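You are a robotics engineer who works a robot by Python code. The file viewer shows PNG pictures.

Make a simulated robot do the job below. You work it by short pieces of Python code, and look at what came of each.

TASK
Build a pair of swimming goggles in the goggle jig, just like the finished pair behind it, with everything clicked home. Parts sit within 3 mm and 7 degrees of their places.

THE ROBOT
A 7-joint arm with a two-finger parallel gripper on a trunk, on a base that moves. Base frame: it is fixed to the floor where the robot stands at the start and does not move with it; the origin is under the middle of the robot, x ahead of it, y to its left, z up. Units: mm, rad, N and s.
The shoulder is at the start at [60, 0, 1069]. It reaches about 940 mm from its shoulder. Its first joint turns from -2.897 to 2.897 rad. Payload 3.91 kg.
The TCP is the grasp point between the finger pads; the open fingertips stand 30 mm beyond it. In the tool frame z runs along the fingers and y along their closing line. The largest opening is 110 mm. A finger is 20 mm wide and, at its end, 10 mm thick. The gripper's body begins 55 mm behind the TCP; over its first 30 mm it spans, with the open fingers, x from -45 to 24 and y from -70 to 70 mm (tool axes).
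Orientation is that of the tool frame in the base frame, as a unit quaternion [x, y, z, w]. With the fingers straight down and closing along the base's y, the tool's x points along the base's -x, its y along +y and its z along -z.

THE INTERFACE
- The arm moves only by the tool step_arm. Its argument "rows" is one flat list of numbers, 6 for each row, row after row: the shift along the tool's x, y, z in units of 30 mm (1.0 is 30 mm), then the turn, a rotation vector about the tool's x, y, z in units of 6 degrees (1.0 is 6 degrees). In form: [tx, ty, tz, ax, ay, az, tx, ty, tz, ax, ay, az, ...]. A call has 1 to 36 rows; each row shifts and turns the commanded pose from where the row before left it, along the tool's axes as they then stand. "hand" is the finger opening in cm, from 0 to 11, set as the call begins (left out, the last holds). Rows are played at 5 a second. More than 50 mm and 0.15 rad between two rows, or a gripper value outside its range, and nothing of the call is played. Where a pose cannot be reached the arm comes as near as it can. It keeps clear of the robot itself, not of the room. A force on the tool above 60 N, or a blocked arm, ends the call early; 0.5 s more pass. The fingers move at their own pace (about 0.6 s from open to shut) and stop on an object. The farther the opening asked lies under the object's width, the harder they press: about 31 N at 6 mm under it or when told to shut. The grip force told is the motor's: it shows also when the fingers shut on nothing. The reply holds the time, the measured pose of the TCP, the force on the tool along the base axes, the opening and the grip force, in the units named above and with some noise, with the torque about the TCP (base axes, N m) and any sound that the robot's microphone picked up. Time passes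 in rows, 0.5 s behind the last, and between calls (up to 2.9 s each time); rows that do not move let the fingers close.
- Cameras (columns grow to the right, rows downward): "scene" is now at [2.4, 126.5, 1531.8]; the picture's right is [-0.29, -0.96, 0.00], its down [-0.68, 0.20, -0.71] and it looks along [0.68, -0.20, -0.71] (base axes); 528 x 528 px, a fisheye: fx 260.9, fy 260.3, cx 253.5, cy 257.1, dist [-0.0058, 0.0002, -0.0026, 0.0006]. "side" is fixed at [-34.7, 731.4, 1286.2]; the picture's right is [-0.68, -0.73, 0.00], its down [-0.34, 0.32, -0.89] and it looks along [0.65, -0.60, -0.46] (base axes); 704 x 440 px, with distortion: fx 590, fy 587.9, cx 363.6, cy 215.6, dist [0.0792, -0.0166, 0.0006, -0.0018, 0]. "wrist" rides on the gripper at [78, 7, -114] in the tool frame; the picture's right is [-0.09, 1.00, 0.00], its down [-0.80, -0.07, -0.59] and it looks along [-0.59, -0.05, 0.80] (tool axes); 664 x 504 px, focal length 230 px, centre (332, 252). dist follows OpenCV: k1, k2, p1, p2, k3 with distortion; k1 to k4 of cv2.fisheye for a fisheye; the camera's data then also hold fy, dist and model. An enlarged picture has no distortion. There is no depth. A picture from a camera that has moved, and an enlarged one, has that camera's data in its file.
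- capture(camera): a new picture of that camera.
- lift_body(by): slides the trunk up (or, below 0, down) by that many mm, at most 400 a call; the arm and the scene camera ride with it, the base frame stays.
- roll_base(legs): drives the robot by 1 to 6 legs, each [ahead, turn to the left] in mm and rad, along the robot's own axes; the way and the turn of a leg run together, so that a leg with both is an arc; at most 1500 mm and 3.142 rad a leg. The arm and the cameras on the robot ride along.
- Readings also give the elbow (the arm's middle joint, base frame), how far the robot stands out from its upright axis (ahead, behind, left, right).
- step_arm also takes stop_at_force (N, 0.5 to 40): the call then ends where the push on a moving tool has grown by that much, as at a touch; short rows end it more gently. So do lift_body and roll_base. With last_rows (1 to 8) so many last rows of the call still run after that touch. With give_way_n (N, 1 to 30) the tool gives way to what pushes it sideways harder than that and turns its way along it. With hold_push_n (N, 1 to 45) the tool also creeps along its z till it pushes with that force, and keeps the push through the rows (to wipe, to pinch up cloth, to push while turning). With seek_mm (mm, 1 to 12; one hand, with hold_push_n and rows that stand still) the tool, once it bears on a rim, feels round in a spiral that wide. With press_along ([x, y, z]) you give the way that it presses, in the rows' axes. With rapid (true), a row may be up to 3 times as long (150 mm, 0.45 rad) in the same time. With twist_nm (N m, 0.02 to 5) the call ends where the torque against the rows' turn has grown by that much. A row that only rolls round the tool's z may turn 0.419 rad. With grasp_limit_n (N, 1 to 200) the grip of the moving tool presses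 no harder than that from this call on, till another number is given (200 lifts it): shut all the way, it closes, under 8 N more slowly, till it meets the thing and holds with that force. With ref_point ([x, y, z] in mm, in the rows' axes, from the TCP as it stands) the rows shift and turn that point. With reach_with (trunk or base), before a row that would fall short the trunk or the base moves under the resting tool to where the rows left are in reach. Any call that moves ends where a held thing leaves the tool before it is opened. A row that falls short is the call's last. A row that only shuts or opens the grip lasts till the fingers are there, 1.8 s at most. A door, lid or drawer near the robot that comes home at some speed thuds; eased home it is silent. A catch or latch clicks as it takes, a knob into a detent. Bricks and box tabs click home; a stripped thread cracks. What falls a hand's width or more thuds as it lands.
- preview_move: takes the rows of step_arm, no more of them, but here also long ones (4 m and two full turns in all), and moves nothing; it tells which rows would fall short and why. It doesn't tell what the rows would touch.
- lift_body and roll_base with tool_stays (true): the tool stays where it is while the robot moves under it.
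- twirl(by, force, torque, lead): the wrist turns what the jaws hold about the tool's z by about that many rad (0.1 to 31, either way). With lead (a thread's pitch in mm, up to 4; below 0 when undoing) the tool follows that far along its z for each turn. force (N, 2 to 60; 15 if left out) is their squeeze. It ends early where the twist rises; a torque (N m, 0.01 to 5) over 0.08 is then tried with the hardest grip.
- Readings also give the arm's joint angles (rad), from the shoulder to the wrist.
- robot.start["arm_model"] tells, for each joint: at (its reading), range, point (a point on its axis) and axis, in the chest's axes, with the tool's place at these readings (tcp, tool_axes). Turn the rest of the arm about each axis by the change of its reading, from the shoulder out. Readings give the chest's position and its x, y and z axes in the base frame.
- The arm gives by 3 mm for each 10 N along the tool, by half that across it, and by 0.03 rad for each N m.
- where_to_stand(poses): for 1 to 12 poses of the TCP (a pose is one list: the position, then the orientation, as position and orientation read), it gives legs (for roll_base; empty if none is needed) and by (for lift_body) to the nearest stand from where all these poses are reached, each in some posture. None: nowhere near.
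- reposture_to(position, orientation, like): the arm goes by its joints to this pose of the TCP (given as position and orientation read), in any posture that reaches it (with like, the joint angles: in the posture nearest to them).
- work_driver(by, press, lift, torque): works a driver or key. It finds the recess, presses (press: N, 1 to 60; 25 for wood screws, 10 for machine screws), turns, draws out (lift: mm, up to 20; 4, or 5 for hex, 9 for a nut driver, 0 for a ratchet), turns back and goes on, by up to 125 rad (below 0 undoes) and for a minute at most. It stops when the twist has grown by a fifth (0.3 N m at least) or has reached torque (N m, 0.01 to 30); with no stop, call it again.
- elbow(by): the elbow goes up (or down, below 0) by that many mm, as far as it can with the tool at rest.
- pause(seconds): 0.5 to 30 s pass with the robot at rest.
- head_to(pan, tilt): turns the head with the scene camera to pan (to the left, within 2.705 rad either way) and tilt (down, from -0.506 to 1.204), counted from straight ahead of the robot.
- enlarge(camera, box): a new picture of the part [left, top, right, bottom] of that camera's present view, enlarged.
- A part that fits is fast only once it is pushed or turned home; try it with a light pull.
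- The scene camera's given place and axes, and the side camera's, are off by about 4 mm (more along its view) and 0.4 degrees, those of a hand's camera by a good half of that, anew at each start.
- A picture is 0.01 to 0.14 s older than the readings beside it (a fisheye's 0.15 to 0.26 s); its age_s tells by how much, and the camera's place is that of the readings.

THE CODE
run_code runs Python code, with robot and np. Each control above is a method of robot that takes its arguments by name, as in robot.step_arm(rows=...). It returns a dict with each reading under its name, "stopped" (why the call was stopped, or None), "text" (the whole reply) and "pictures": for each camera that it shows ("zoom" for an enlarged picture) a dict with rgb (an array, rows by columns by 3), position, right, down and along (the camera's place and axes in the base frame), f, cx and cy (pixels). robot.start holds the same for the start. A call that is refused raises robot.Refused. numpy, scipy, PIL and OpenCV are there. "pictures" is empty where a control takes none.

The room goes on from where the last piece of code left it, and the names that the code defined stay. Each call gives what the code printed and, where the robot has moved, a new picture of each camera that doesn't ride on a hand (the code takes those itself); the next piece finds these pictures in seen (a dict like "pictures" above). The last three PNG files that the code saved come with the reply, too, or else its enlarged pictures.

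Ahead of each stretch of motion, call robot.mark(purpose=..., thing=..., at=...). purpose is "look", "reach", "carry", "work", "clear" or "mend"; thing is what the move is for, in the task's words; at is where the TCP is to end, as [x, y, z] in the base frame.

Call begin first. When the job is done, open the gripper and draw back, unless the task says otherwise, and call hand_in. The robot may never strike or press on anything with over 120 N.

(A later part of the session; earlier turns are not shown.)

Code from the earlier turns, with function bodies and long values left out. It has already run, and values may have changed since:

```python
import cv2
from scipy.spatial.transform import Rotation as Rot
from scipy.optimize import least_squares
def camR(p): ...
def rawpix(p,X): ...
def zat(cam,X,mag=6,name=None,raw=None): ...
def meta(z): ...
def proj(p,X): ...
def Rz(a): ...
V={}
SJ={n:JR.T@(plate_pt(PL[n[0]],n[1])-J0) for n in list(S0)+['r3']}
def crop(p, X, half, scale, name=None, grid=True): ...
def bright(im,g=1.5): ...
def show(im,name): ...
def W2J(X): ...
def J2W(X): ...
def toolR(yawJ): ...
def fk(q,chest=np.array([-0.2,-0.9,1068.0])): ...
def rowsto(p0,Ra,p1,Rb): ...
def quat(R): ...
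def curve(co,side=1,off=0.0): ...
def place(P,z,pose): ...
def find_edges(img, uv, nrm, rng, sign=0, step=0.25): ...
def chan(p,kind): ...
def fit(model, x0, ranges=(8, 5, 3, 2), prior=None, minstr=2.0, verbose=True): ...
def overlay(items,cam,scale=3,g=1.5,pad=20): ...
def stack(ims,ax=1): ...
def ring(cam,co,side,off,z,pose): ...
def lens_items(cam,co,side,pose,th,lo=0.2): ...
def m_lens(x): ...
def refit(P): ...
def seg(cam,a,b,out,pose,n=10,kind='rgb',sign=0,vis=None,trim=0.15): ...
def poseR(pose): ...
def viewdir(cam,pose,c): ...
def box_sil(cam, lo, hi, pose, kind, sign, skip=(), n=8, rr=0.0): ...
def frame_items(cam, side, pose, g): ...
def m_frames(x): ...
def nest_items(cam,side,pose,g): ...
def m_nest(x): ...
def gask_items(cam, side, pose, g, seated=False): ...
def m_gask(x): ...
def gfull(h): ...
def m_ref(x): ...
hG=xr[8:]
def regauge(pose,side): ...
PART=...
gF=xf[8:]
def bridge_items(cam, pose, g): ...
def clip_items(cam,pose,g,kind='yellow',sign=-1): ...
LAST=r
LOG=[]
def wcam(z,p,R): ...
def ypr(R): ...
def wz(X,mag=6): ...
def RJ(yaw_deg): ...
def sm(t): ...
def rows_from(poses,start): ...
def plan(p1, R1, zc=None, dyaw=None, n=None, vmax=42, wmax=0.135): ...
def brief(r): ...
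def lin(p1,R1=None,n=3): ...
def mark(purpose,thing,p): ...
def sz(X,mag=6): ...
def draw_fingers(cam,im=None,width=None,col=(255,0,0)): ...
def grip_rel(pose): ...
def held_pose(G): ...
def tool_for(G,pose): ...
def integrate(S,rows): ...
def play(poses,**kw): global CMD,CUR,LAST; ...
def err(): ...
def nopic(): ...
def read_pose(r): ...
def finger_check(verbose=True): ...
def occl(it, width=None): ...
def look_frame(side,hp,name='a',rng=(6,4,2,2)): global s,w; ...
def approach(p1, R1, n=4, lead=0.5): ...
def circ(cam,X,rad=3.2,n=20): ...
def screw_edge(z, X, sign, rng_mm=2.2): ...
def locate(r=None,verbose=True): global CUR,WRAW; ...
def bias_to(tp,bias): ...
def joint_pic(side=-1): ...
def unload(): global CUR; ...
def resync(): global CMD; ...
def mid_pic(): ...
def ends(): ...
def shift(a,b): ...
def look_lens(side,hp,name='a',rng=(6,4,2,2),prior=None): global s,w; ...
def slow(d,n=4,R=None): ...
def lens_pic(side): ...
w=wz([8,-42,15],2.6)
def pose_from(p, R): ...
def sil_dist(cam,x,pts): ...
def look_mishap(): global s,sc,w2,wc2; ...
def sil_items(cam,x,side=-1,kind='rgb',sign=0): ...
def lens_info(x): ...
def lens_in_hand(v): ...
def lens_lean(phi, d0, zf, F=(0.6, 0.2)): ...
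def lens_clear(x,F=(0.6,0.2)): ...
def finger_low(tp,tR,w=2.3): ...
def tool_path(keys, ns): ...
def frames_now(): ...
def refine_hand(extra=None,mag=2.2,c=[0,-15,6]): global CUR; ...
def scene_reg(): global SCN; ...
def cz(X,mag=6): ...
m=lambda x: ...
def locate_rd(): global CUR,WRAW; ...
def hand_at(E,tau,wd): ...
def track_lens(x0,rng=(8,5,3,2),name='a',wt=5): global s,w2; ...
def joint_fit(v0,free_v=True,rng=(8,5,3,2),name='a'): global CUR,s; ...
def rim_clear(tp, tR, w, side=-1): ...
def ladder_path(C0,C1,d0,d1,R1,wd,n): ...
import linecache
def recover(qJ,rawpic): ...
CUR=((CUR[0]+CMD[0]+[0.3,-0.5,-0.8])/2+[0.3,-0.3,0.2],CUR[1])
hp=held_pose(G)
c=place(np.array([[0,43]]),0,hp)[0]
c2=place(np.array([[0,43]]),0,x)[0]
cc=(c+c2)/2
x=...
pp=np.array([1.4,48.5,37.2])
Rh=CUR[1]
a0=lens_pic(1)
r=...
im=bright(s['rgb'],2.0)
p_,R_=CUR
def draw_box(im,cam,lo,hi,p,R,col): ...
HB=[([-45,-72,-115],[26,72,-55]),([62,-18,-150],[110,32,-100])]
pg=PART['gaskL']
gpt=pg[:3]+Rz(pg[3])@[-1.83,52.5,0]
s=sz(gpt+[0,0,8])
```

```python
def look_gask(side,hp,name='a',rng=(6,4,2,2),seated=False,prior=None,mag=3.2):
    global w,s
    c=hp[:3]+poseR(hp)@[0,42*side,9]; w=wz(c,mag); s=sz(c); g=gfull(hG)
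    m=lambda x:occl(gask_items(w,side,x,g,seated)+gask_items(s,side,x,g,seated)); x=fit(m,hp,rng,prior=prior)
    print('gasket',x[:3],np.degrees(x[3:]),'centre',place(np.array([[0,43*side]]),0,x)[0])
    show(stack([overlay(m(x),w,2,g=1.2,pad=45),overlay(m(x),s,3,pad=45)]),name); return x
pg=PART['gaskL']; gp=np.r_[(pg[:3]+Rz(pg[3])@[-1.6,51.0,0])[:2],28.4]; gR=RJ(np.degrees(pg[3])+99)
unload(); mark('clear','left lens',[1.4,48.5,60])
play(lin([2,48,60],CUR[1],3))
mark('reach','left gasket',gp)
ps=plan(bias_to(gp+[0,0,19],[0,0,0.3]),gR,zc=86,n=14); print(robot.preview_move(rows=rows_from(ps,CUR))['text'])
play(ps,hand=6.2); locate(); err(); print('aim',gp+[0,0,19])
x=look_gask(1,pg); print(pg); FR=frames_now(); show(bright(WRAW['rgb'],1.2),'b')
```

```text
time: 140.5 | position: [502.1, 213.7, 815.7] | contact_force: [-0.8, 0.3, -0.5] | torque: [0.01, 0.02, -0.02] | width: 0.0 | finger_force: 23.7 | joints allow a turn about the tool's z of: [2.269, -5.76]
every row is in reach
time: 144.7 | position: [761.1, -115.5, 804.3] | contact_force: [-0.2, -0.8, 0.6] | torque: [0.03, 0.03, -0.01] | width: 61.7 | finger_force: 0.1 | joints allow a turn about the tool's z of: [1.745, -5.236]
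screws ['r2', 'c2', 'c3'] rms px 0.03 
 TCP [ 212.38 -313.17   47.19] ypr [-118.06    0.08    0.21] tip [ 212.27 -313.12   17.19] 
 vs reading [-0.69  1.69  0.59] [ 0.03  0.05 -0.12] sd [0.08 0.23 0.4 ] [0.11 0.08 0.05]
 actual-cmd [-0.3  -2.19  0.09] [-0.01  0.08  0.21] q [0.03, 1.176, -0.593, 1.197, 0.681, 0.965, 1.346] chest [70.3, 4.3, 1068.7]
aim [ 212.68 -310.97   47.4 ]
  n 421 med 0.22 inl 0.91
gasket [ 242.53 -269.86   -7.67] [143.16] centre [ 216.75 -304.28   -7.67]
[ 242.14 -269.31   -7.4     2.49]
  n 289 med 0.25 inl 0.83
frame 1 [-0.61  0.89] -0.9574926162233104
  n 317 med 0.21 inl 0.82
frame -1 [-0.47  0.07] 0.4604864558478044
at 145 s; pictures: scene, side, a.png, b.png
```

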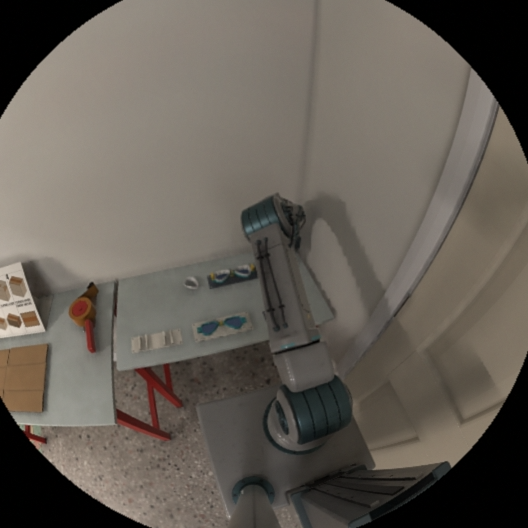

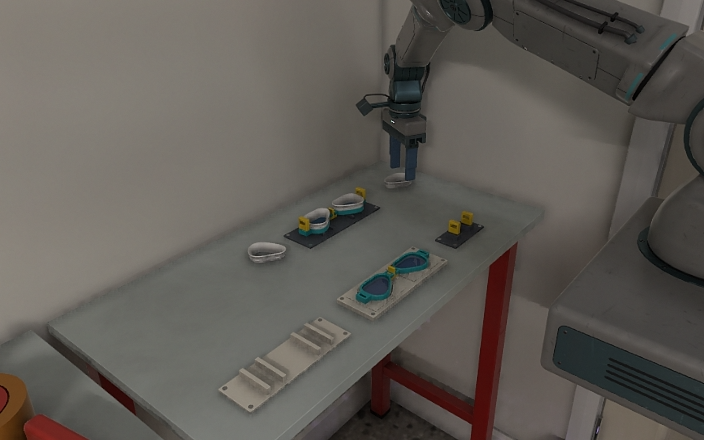

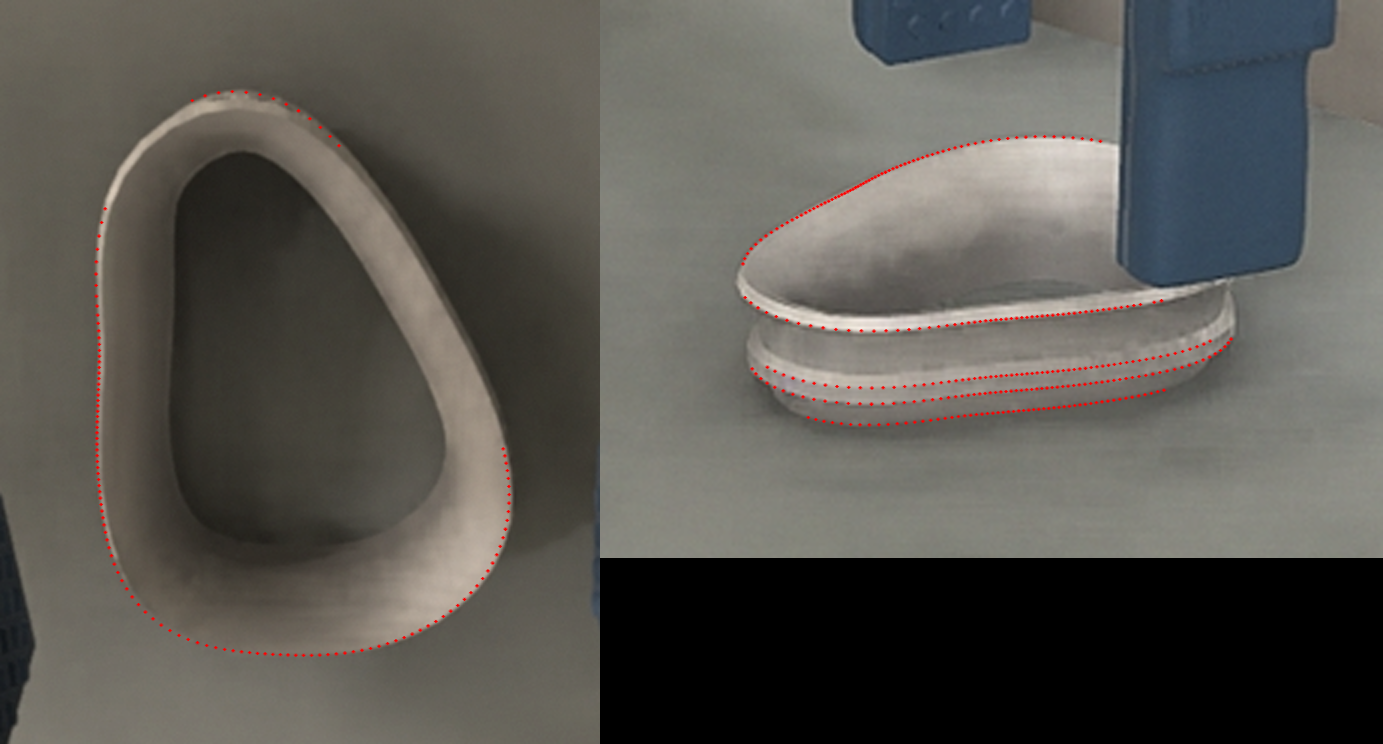

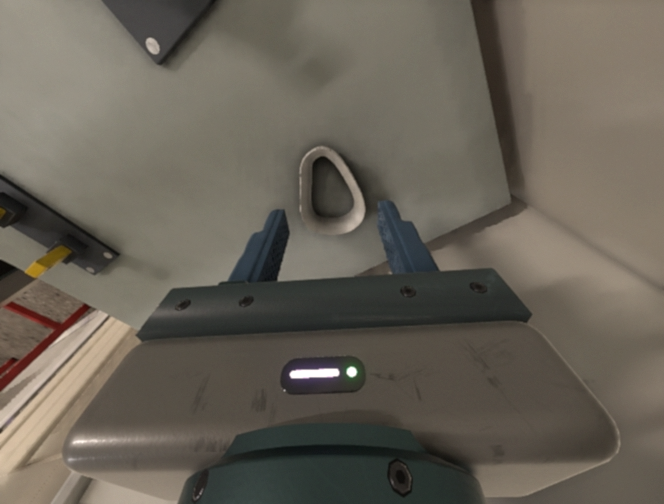

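```python
pg=x; gp=np.r_[(pg[:3]+Rz(pg[3])@[-1.5,50.5,0])[:2],28.9]; gR=RJ(np.degrees(pg[3])+99)
mark('reach','left gasket',gp)
play(approach(gp,gR,4,0.6)); locate(); err(); print('aim',gp)
if abs(CUR[0][2]-gp[2])<1.5 and np.abs(LAST['contact_force']).max()<3:
    play([CUR]*3,hand=3.8); locate(); x=look_gask(1,np.r_[pg,0,0])
```

```text
time: 145.9 | position: [760.3, -110.7, 786.5] | contact_force: [-1.5, 0.6, 0.2] | torque: [-0.01, -0.01, -0.04] | width: 61.7 | finger_force: 0.1 | joints allow a turn about the tool's z of: [1.745, -5.236]
screws ['r2', 'c2', 'c3'] rms px 0.05 
 TCP [ 213.09 -310.83   28.8 ] ypr [-118.02   -0.04   -0.15] tip [ 213.17 -310.85   -1.2 ] 
 vs reading [ 0.14 -0.84 -0.  ] [-0.05  0.11 -0.17] sd [0.08 0.23 0.43] [0.11 0.09 0.05]
 actual-cmd [-0.73 -1.81 -0.01] [-0.19  0.04  0.06] q [0.031, 1.203, -0.579, 1.196, 0.691, 0.93, 1.342] chest [70.4, 4.3, 1068.7]
aim [ 213.45 -311.18   28.9 ]
time: 147.1 | position: [760.4, -110.7, 786.3] | contact_force: [-0.2, 0.6, -0.3] | mean force: [-0.11, -0.07, 0.14] | torque: [0.02, 0.01, 0.0] | width: 44.6 | finger_force: 30.6 | joints allow a turn about the tool's z of: [1.745, -5.236]
screws ['r2', 'c2', 'c3'] rms px 0.04 
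 TCP [ 213.15 -310.83   28.58] ypr [-118.04   -0.04   -0.15] tip [ 213.22 -310.86   -1.42] 
 vs reading [ 0.1  -0.83 -0.02] [-0.05  0.11 -0.18] sd [0.08 0.23 0.43] [0.11 0.09 0.05]
  n 263 med 0.18 inl 0.94
gasket [ 242.45 -269.38   -7.61] [143.19   0.08   0.04] centre [ 216.69 -303.8    -7.55]
at 147 s; pictures: scene, side, a.png
```

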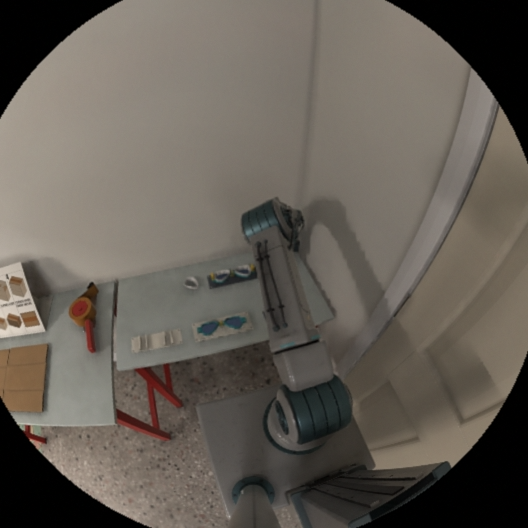

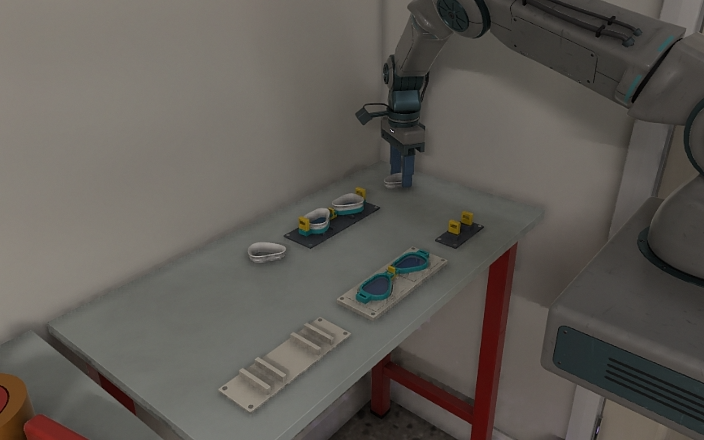

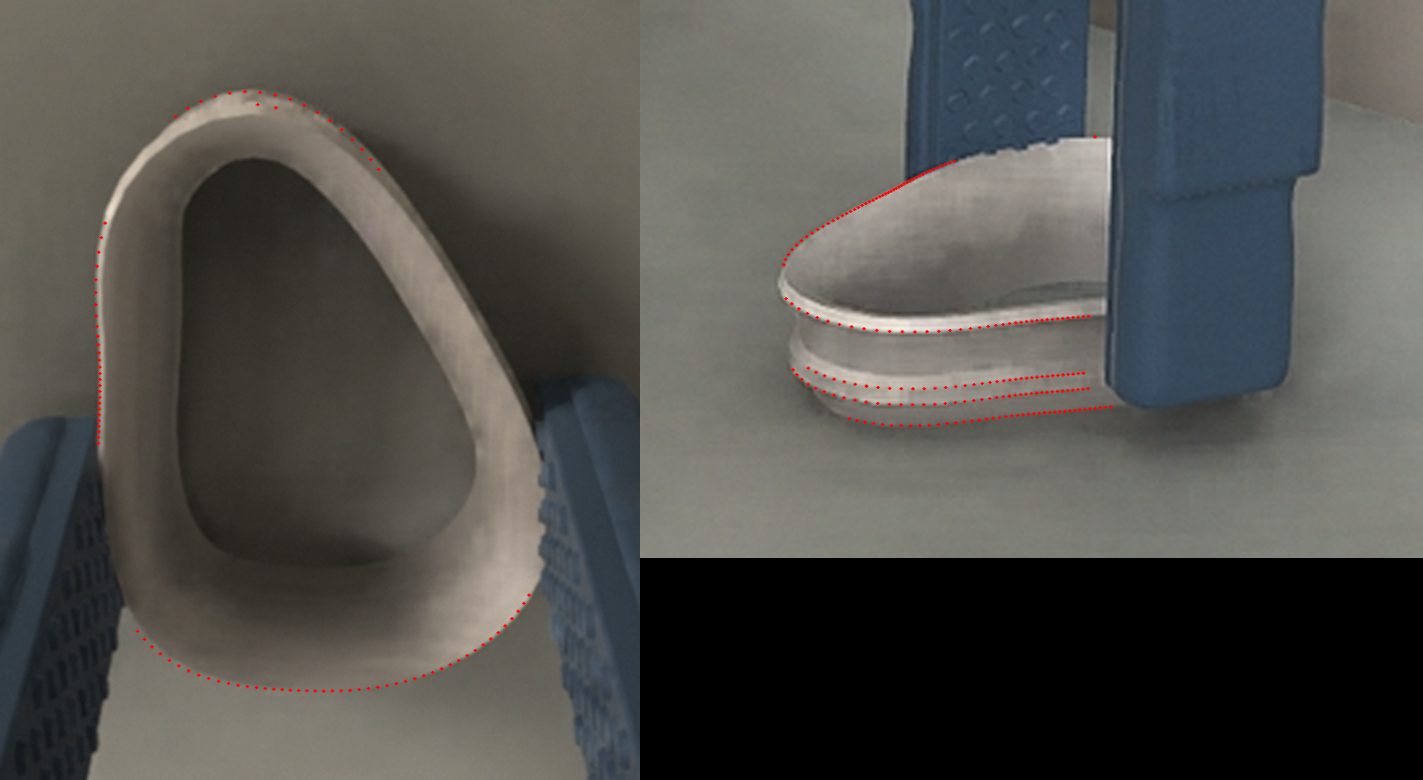

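```python
G=grip_rel(np.r_[x[:4],0,0]); FL=np.r_[-0.42,0.88,2.25,np.radians(-0.8)]
tp,tR=tool_for(G,np.r_[FL[:2],15.0,FL[3]]); print(tp,ypr(tR))
mark('carry','left gasket',tp-[0,0,8.3])
ps=plan(bias_to(tp,[0.3,-0.3,0.2]),tR,zc=86,dyaw=(ypr(tR)[0]-ypr(CUR[1])[0])%360,wmax=0.149) if False else None
def plan2(p1,R1,zc,dyaw,n):
    # like plan, with the turn spread evenly over the whole way
    p0,Ra=CUR; d=np.radians(dyaw); rest=Rot.from_matrix(R1@(Rz(d)@Ra).T).as_rotvec(); out=[]
    wv=np.minimum(np.minimum(np.maximum(np.arange(n)-0.9,0)/2.5,np.maximum(np.arange(n)[::-1]-0.4,0)/3),1); cs=np.cumsum(wv)/wv.sum()
    for i in range(n):
        t=(i+1)/n; s_=sm((t-0.06)/0.84); p=p0+(p1-p0)*s_; p[2]=p0[2]+(zc-p0[2])*sm(t/0.25)+(p1[2]-zc)*sm((t-0.68)/0.32)
        out.append((p,Rot.from_rotvec(rest*cs[i]).as_matrix()@Rz(d*cs[i])@Ra))
    return out
ps=plan2(bias_to(tp,[0.3,-0.3,0.2]),tR,86,(ypr(tR)[0]-ypr(CUR[1])[0])%360,31)
rw=np.array(rows_from(ps,CUR)).reshape(-1,6); print(np.radians(np.linalg.norm(rw[:,3:],axis=1).max()*6),np.linalg.norm(rw[:,:3],axis=1).max()*30)
HC=np.vstack([[[a,b,c] for a in (lo[0],hi[0]) for b in (lo[1],hi[1]) for c in (lo[2],hi[2])] for lo,hi in HB])
print('min y',min((p_+HC@R_.T)[:,1].min() for p_,R_ in ps),'max x',max((p_+HC@R_.T)[:,0].max() for p_,R_ in ps))
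pv=robot.preview_move(rows=rows_from(ps,CUR))['text']; print(pv)
if 'every row' in pv:
    play(ps); locate(); err(); hp=held_pose(G); print('gasket by grip',hp[:3],np.degrees(hp[3:]),place(np.array([[0,43]]),0,hp)); x=look_gask(1,hp,rng=(6,4,2)); print(grip_rel(x)[0],G[0])
    show(bright(WRAW['rgb'],1.2),'b')
```

```text
[-1.09 51.64 51.19] [97.98 -0.05  0.14]
0.14545136431303488 24.17493300271017
min y -384.35142789278143 max x 292.8379963530687
every row is in reach
time: 153.7 | position: [497.8, 214.4, 806.8] | contact_force: [-0.3, -0.2, -0.2] | torque: [-0.02, -0.04, 0.01] | width: 44.6 | finger_force: 30.5 | joints allow a turn about the tool's z of: [5.411, -2.618]
screws ['j0', 'j1', 'r1'] rms px 12.40 
 TCP [-1.44 48.97 51.27] ypr [98.01 -0.21  0.36] tip [-1.62 48.86 21.27] 
 vs reading [0.86 0.82 2.17] [0.04 0.44 0.23] sd [0.25 0.28 0.34] [0.11 0.15 0.09]
 actual-cmd [ 1.26 -2.22  0.75] [-0.17 -0.12  0.27] q [-0.204, 0.716, 0.192, 2.121, -0.391, 0.34, -0.984] chest [71.7, 4.9, 1068.0]
gasket by grip [-0.87 -1.89 15.21] [-0.76 -0.16  0.21] [[-0.3  41.1  15.09]]
  n 209 med 0.19 inl 0.86
gasket [-0.39 -1.87 13.43] [ 0.22  0.41 -0.05] centre [-0.55 41.13 13.74]
[50.39  5.79 38.01] [50.35  6.29 36.24]
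at 154 s; pictures: scene, side, a.png, b.png
```

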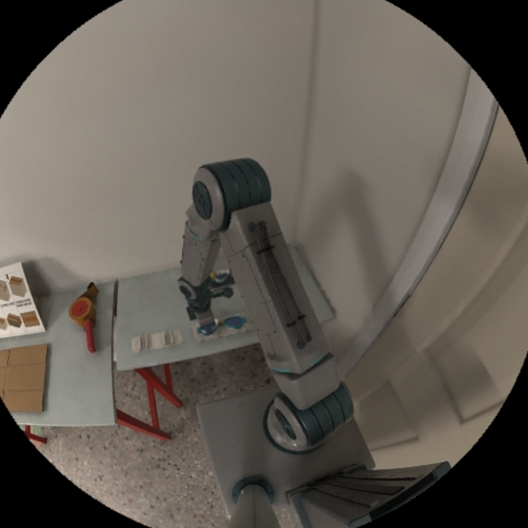

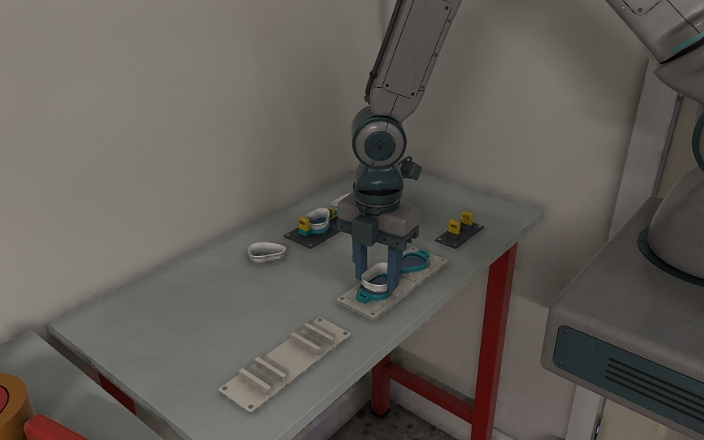

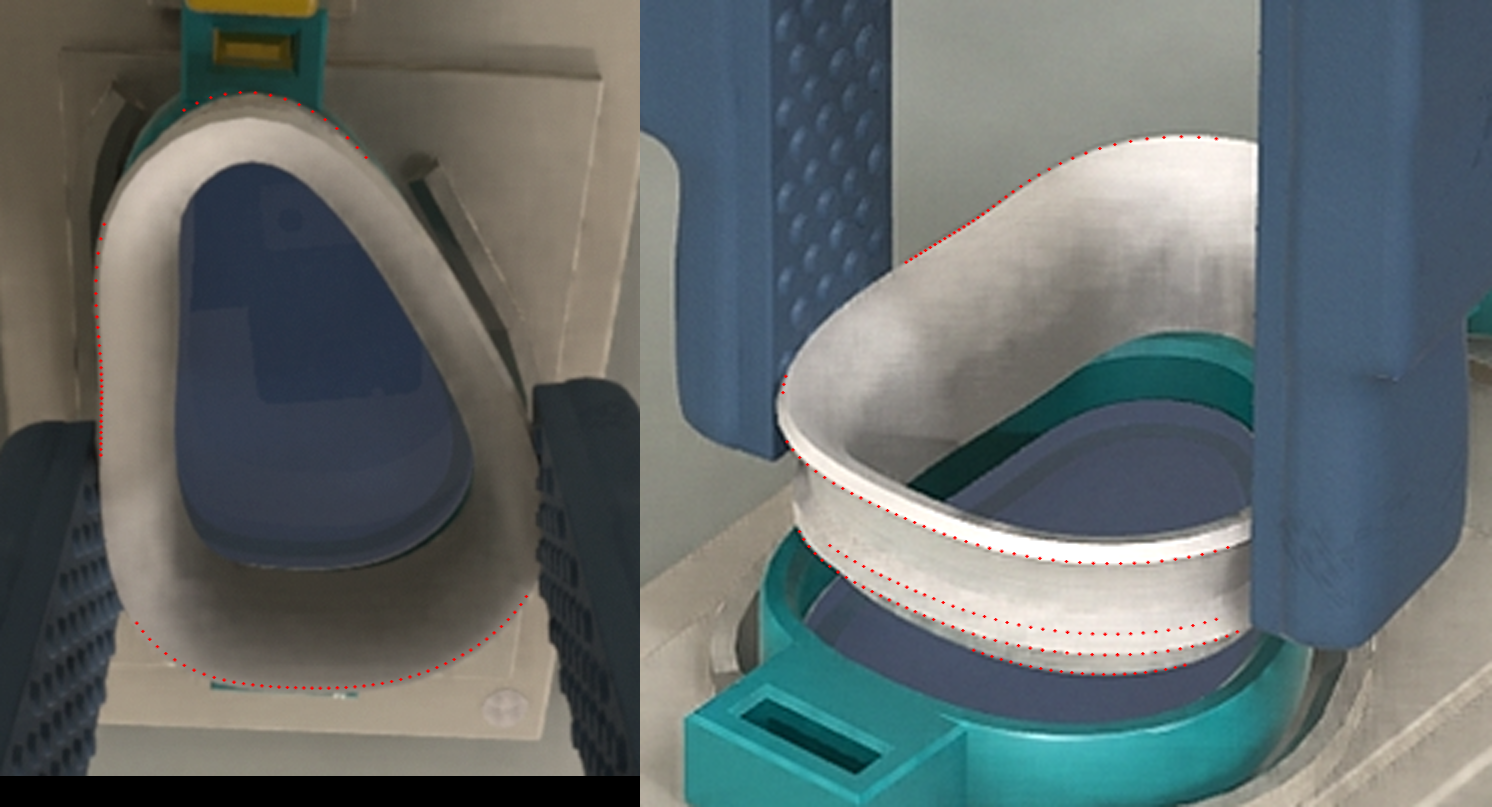

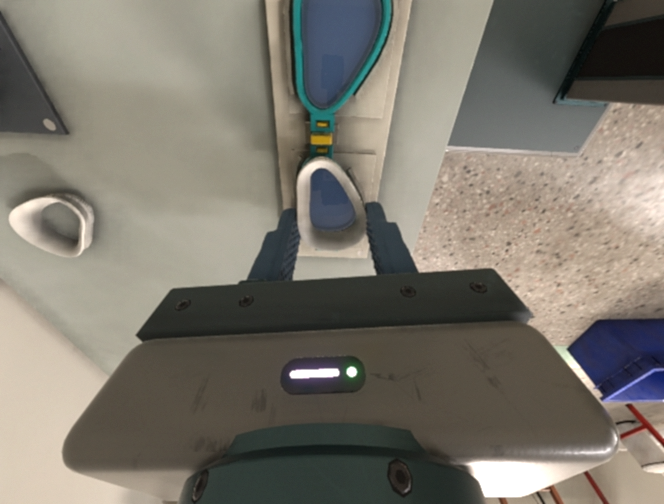

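```python
def locate(r=None,verbose=True):
    global CUR,WRAW
    r=r or LAST; p,R=read_pose(r); CUR=(p,R); WRAW=robot.capture(camera='wrist')['pictures']['wrist']; raw=wcam(WRAW,p,R); obs=[]
    for n,X in SJ.items():
        c=(X-raw['position'])@camR(raw)
        if c[2]<20: continue
        u,v=rawpix(raw,X)
        if not(4<u<660 and 4<v<500): continue
        if v>300 and 130<u<545: continue
        Xs=X+np.array([[0,0,0],[2,0,0],[-2,0,0],[0,2,0],[0,-2,0.]])
        if not occl([(raw,Xs,0,0,np.ones(5,bool),0,0)])[0][4].all(): continue
        z=zat('wrist',X,6 if c[2]>200 else 4,raw=raw); uv,sc=screw_edge(wcam(z,p,R),X,1 if n[0] in 'jl' else -1)
        if uv is not None: obs.append((n,meta(z),uv))
    def res(x,ob):
        Rr=Rot.from_rotvec(x[3:]).as_matrix()@R
        return np.r_[np.concatenate([(proj(wcam(z,p+x[:3],Rr),SJ[n])[0]-uv)/0.4 for n,z,uv in ob]) if ob else [],x[:3]/0.8,x[3:]/0.002]
    sol=lambda ob:least_squares(res,np.zeros(6),loss='soft_l1',f_scale=2,x_scale='jac',args=(ob,))
    s=sol(obs)
    while obs and s.cost>14:
        c=[sol(obs[:i]+obs[i+1:]) for i in range(len(obs))]; i=int(np.argmin([k.cost for k in c])); print(' drop',obs[i][0]); obs.pop(i); s=c[i]
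    x=s.x; sd=np.sqrt(np.diag(np.linalg.inv(s.jac.T@s.jac))); locate.res=lambda x:res(x,obs); locate.x=x; locate.pR=(p,R)
    CUR=(p+x[:3],Rot.from_rotvec(x[3:]).as_matrix()@R); LOG.append((r['position'],r['orientation'],CUR,obs,meta(WRAW)))
    if verbose: print('screws',[o[0] for o in obs],'rms px %.2f'%(0.4*np.sqrt(np.mean(s.fun[:-6]**2)) if obs else 0),'\n TCP',CUR[0],'ypr',ypr(CUR[1]),'\n vs reading',x[:3],np.degrees(x[3:]),'sd',sd[:3],np.degrees(sd[3:]))
    return CUR
locate(); err(); hp=held_pose(G); print('gasket by grip',hp[:3],np.degrees(hp[3:]),place(np.array([[0,43]]),0,hp)); x=look_gask(1,hp,rng=(6,4,2)); print(grip_rel(x)[0],G[0])
wr=wz([3,-22,6],2.6); xr=fit(lambda x:frame_items(wr,-1,x,gF),FR[-1],(5,3,2)); print('right frame by wrist',xr[:3],np.degrees(xr[3]),'by side',FR[-1][:3],np.degrees(FR[-1][3]))
xs=fit(lambda x:occl(gask_items(s,1,x,gfull(hG))),hp[:4],(5,3,2)); print('gasket by side only',xs[:3],np.degrees(xs[3]),place(np.array([[0,43]]),0,xs)); finger_check()
```

```text
screws ['j1', 'r1'] rms px 0.03 
 TCP [-2.35 49.68 50.55] ypr [97.76 -0.21 -0.08] 
 vs reading [-0.05  1.53  1.45] [ 0.03  0.   -0.02] sd [0.18 0.22 0.2 ] [0.11 0.1  0.06]
 actual-cmd [ 0.34 -1.51  0.03] [-0.42 -0.12 -0.16] q [-0.204, 0.716, 0.192, 2.121, -0.391, 0.34, -0.984] chest [71.7, 4.9, 1068.0]
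gasket by grip [-1.73 -1.18 14.5 ] [-1.01 -0.16 -0.22] [[-0.97 41.81 14.39]]
  n 221 med 0.17 inl 0.83
gasket [-1.95 -1.25 14.44] [-0.82  0.08  0.05] centre [-1.33 41.74 14.5 ]
[50.39  6.51 36.3 ] [50.35  6.29 36.24]
  n 132 med 0.22 inl 0.78
right frame by wrist [-1.    0.36  2.43] 0.7415814604488601 by side [-0.47  0.07  2.25] 0.4604864558478044
  n 160 med 0.10 inl 0.97
gasket by side only [-1.8  -1.75 14.09] -1.2062414694226014 [[-0.89 41.24 14.09]]
 finger check (tip lower by, edge out by): [(None, 2), (-0.26, 9)]
at 154 s; pictures: a.png
```

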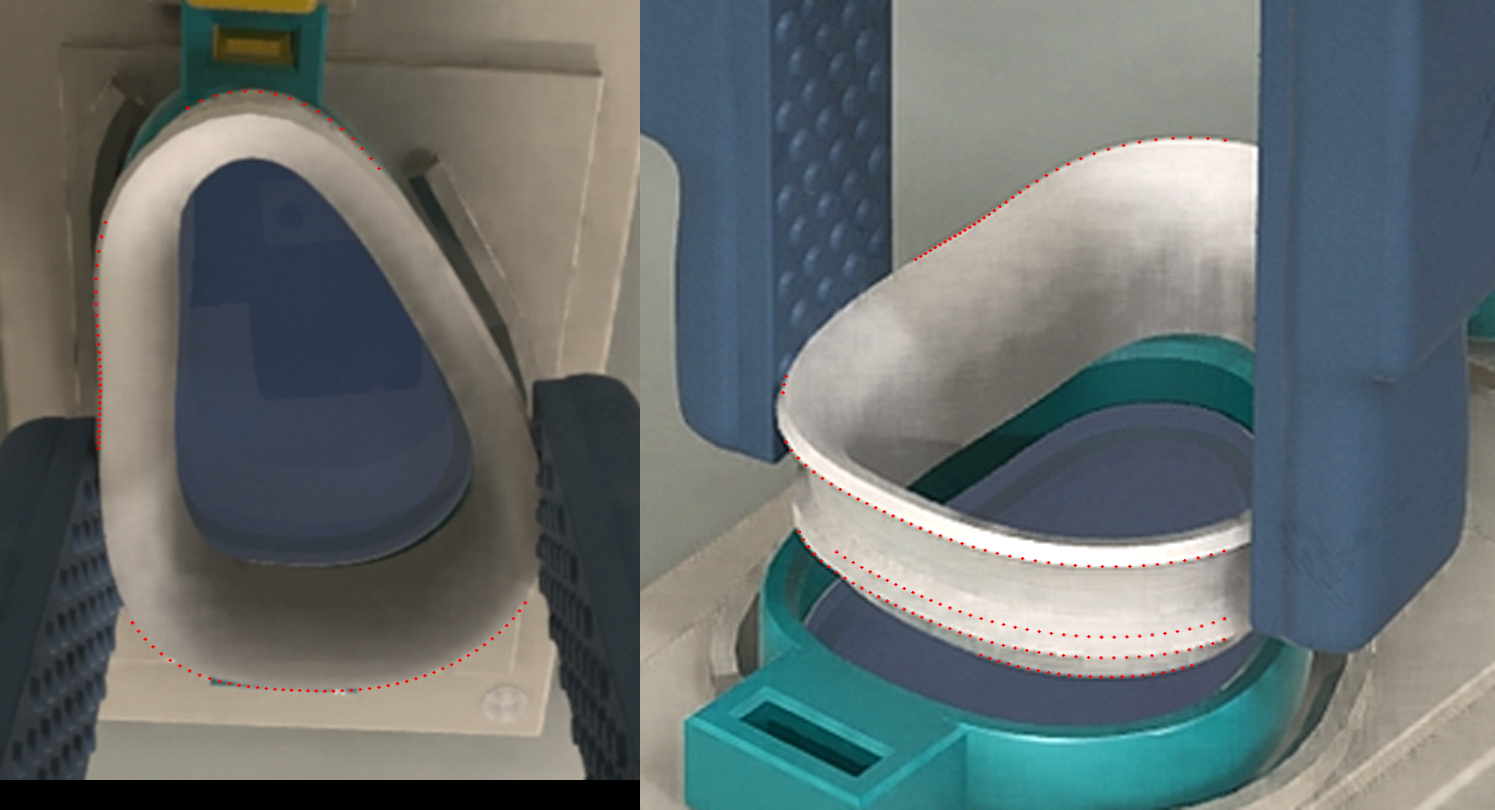

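```python
G=grip_rel(np.r_[(x[:4]+hp[:4])/2,hp[4:]])
def gstate(side,name='a',seated=False):
    global hp,x
    locate(); err(); hp=held_pose(G); print('gasket by grip',hp[:3],np.degrees(hp[3:]),place(np.array([[0,43*side]]),0,hp)); x=look_gask(side,hp,name,rng=(5,3,2),seated=seated)
def gask_pic(side): return bright(crop(sz([0,42*side,12]),[0,42*side,12],(135,95),3)['rgb'],1.4)
play(approach(CUR[0]+[0.95,1.9,-3.8],Rz(np.radians(0.15))@CUR[1],3,0.6)); gstate(1); show(gask_pic(1),'b')
```

```text
time: 154.6 | position: [498.4, 217.7, 805.2] | contact_force: [0.0, -0.2, 0.2] | torque: [0.01, -0.03, 0.04] | width: 44.6 | finger_force: 30.6 | joints allow a turn about the tool's z of: [5.411, -2.618]
screws ['r1'] rms px 0.00 
 TCP [-1.27 51.38 47.49] ypr [98.43 -0.32 -0.  ] 
 vs reading [-0.02  0.04 -0.01] [0. 0. 0.] sd [0.62 0.35 0.59] [0.11 0.11 0.1 ]
 actual-cmd [ 0.5  -1.72  0.77] [ 0.1  -0.23 -0.08] q [-0.209, 0.728, 0.19, 2.11, -0.396, 0.339, -0.986] chest [71.8, 4.9, 1068.0]
gasket by grip [-0.22  0.42 11.51] [-0.25 -0.27 -0.15] [[-0.03 43.42 11.31]]
  n 218 med 0.26 inl 0.83
gasket [-1.77  0.76 11.32] [-3.08 -0.6  -0.06] centre [ 0.55 43.7  10.86]
at 155 s; pictures: scene, side, a.png, b.png
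```

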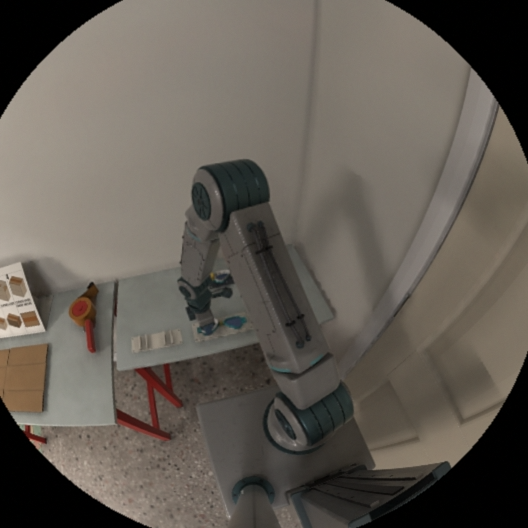

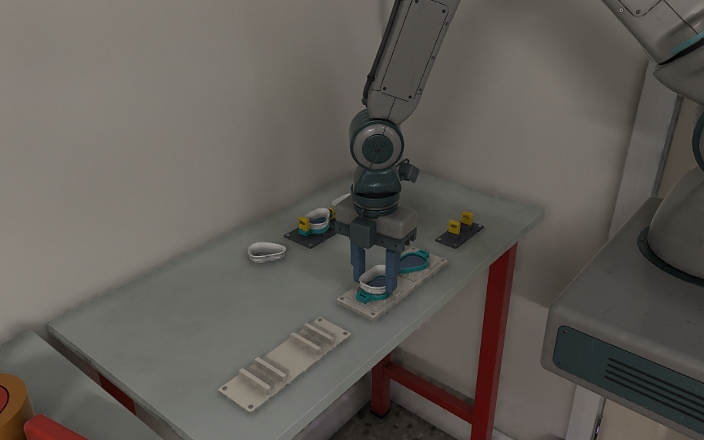

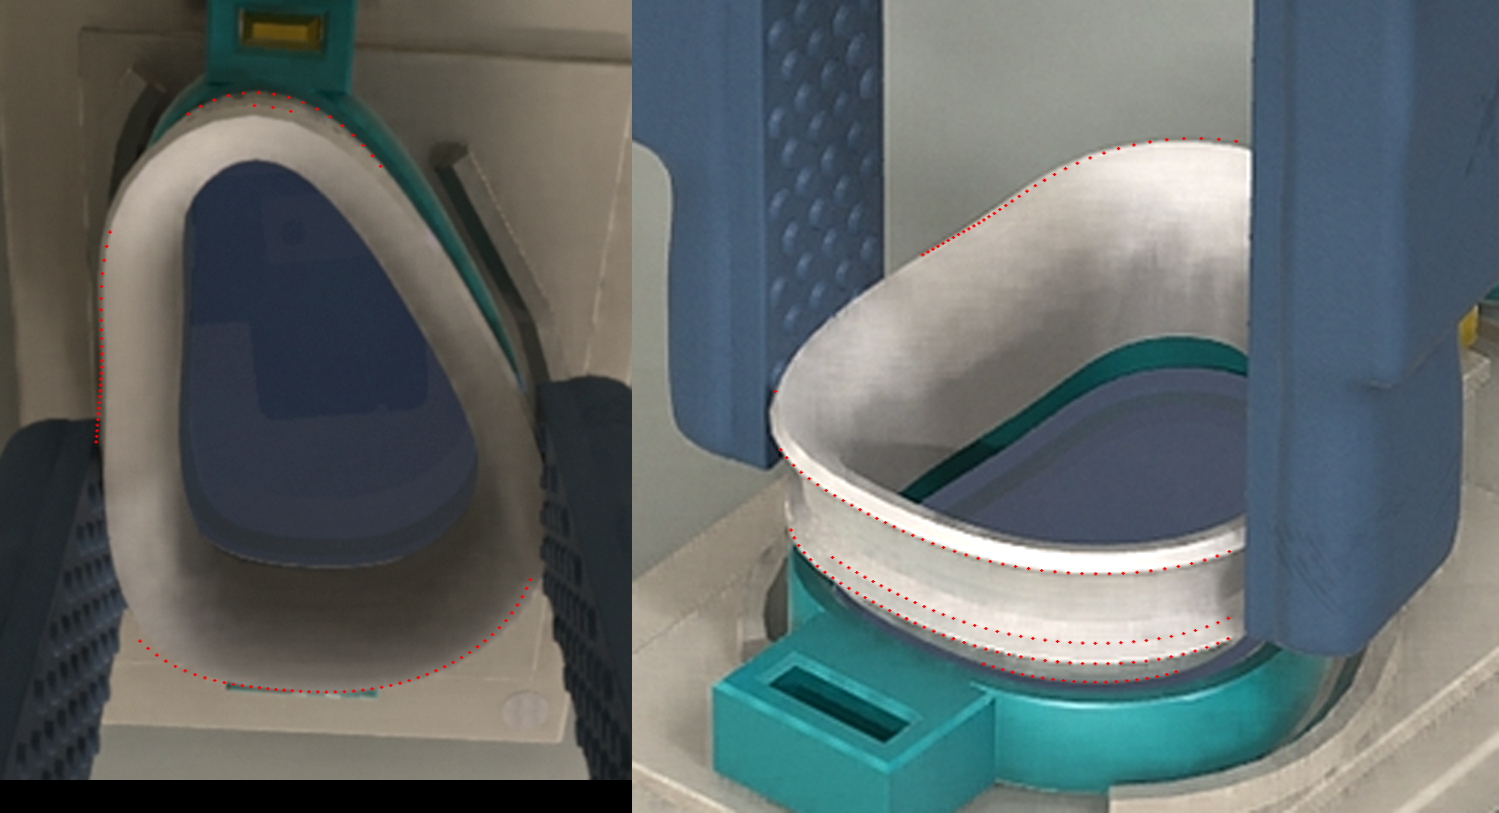

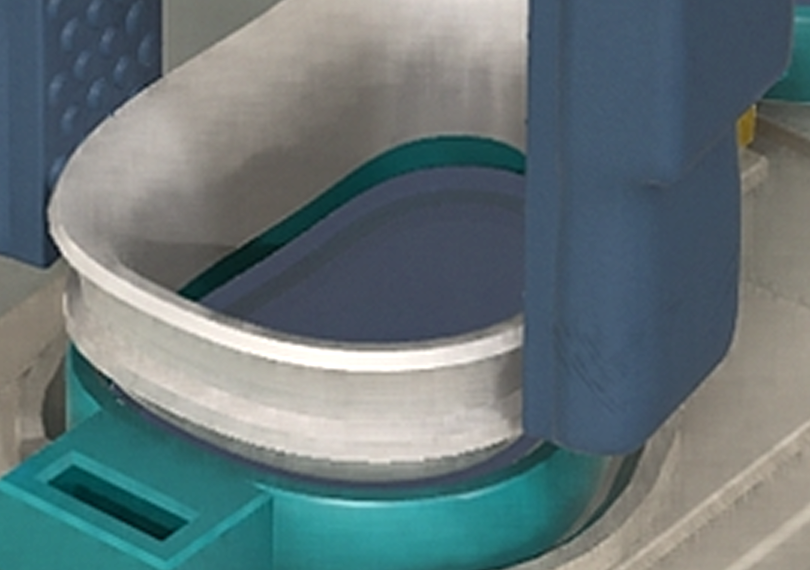

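```python
def refine(side,G,other=True,items=None):
    global CUR,s
    p,R=locate.pR; x0=locate.x.copy(); g=gfull(hG); hp_=held_pose(G)
    c=hp_[:3]+poseR(hp_)@([0,42*side,9] if items is None else [0,0,8]); s=sz(c); chan(s,'gray'); chan(s,'rgb')
    if other: wr=wz([3,-22*side,6],2.6); chan(wr,'gray'); chan(wr,'rgb')
    def m(x):
        global CUR
        CUR=(p+x[:3],Rot.from_rotvec(x[3:]).as_matrix()@R); h=held_pose(G)
        it=occl(gask_items(s,side,h,g,h[2]<10.5) if items is None else items(s,h))
        if other: it+=frame_items(wcam(wr,*CUR),-side,FR[-side],gF)
        return it
    xx=fit(m,x0,(6,4,2),prior=lambda x:np.tile(locate.res(x)*0.3,12)); m(xx); h=held_pose(G)
    print('refined TCP',CUR[0],'corr',xx[:3],np.degrees(xx[3:]),'\n part',h[:3],np.degrees(h[3:]),place(np.array([[0,43*side]]),0,h) if items is None else ''); return h
hp=refine(1,G)
xs=fit(lambda x:occl(gask_items(s,1,x,gfull(hG))),hp[:4],(5,3,2)); print('gasket by side only',xs[:3],np.degrees(xs[3]),place(np.array([[0,43]]),0,xs)); nopic()
```

```text
n 388 med 0.22 inl 0.85
refined TCP [-0.3  51.66 46.82] corr [ 0.95  0.32 -0.69] [ 0.15  0.01 -0.08] 
 part [ 0.68  0.79 10.7 ] [-0.33 -0.12 -0.14] [[ 0.93 43.79 10.61]]
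  n 170 med 0.10 inl 0.99
gasket by side only [ 0.26  0.92 10.67] -0.710181581267255 [[ 0.79 43.92 10.67]]
at 155 s; pictures: none, as the robot has not moved
```

```python
mark('work','left gasket',CUR[0]+[-0.4,0,-4])
r=play(approach(CUR[0]+[-0.4,0,-5.0],Rz(np.radians(-0.2))@CUR[1],4,0.6)); print(r['text'][:260]); locate(); hp=refine(1,G); err(); show(gask_pic(1),'b')
```

```text
time: 155.8 | position: [498.2, 218.5, 801.2] | contact_force: [0.0, -0.2, 2.1] | torque: [-0.03, 0.03, -0.01] | width: 44.6 | finger_force: 30.4 | joints allow a turn about the tool's z of: [5.411, -2.793] | heard: snap
time: 155.8
position: [498.2, 218.5, 801.2]
orientation: [0.797, -0.604, 0.001, 0.003]
contact_force: [0.0, -0.2, 2.1]
torque: [-0.03, 0.03, -0.01]
width: 44.6
finger_force: 30.4
joint angles: [-0.216, 0.737, 0.183, 2.108, -0.394, 0.333, -0.976]
elbow: [394.8,
screws ['r1'] rms px 0.01 
 TCP [-1.21 51.47 43.53] ypr [97.91 -0.34  0.16] 
 vs reading [ 0.12 -0.69  0.03] [-0.01 -0.   -0.04] sd [0.63 0.36 0.59] [0.11 0.11 0.11]
  n 370 med 0.18 inl 0.84
refined TCP [-0.9  51.84 43.03] corr [ 0.44 -0.32 -0.48] [ 0.03 -0.09 -0.15] 
 part [-0.46  0.88  7.02] [-0.89 -0.25 -0.07] [[ 0.21 43.88  6.84]]
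 actual-cmd [ 1.27 -1.27  1.31] [-0.33 -0.21 -0.01] q [-0.216, 0.737, 0.183, 2.108, -0.394, 0.333, -0.976] chest [71.5, 4.8, 1068.0]
at 156 s; pictures: scene, side, b.png
```

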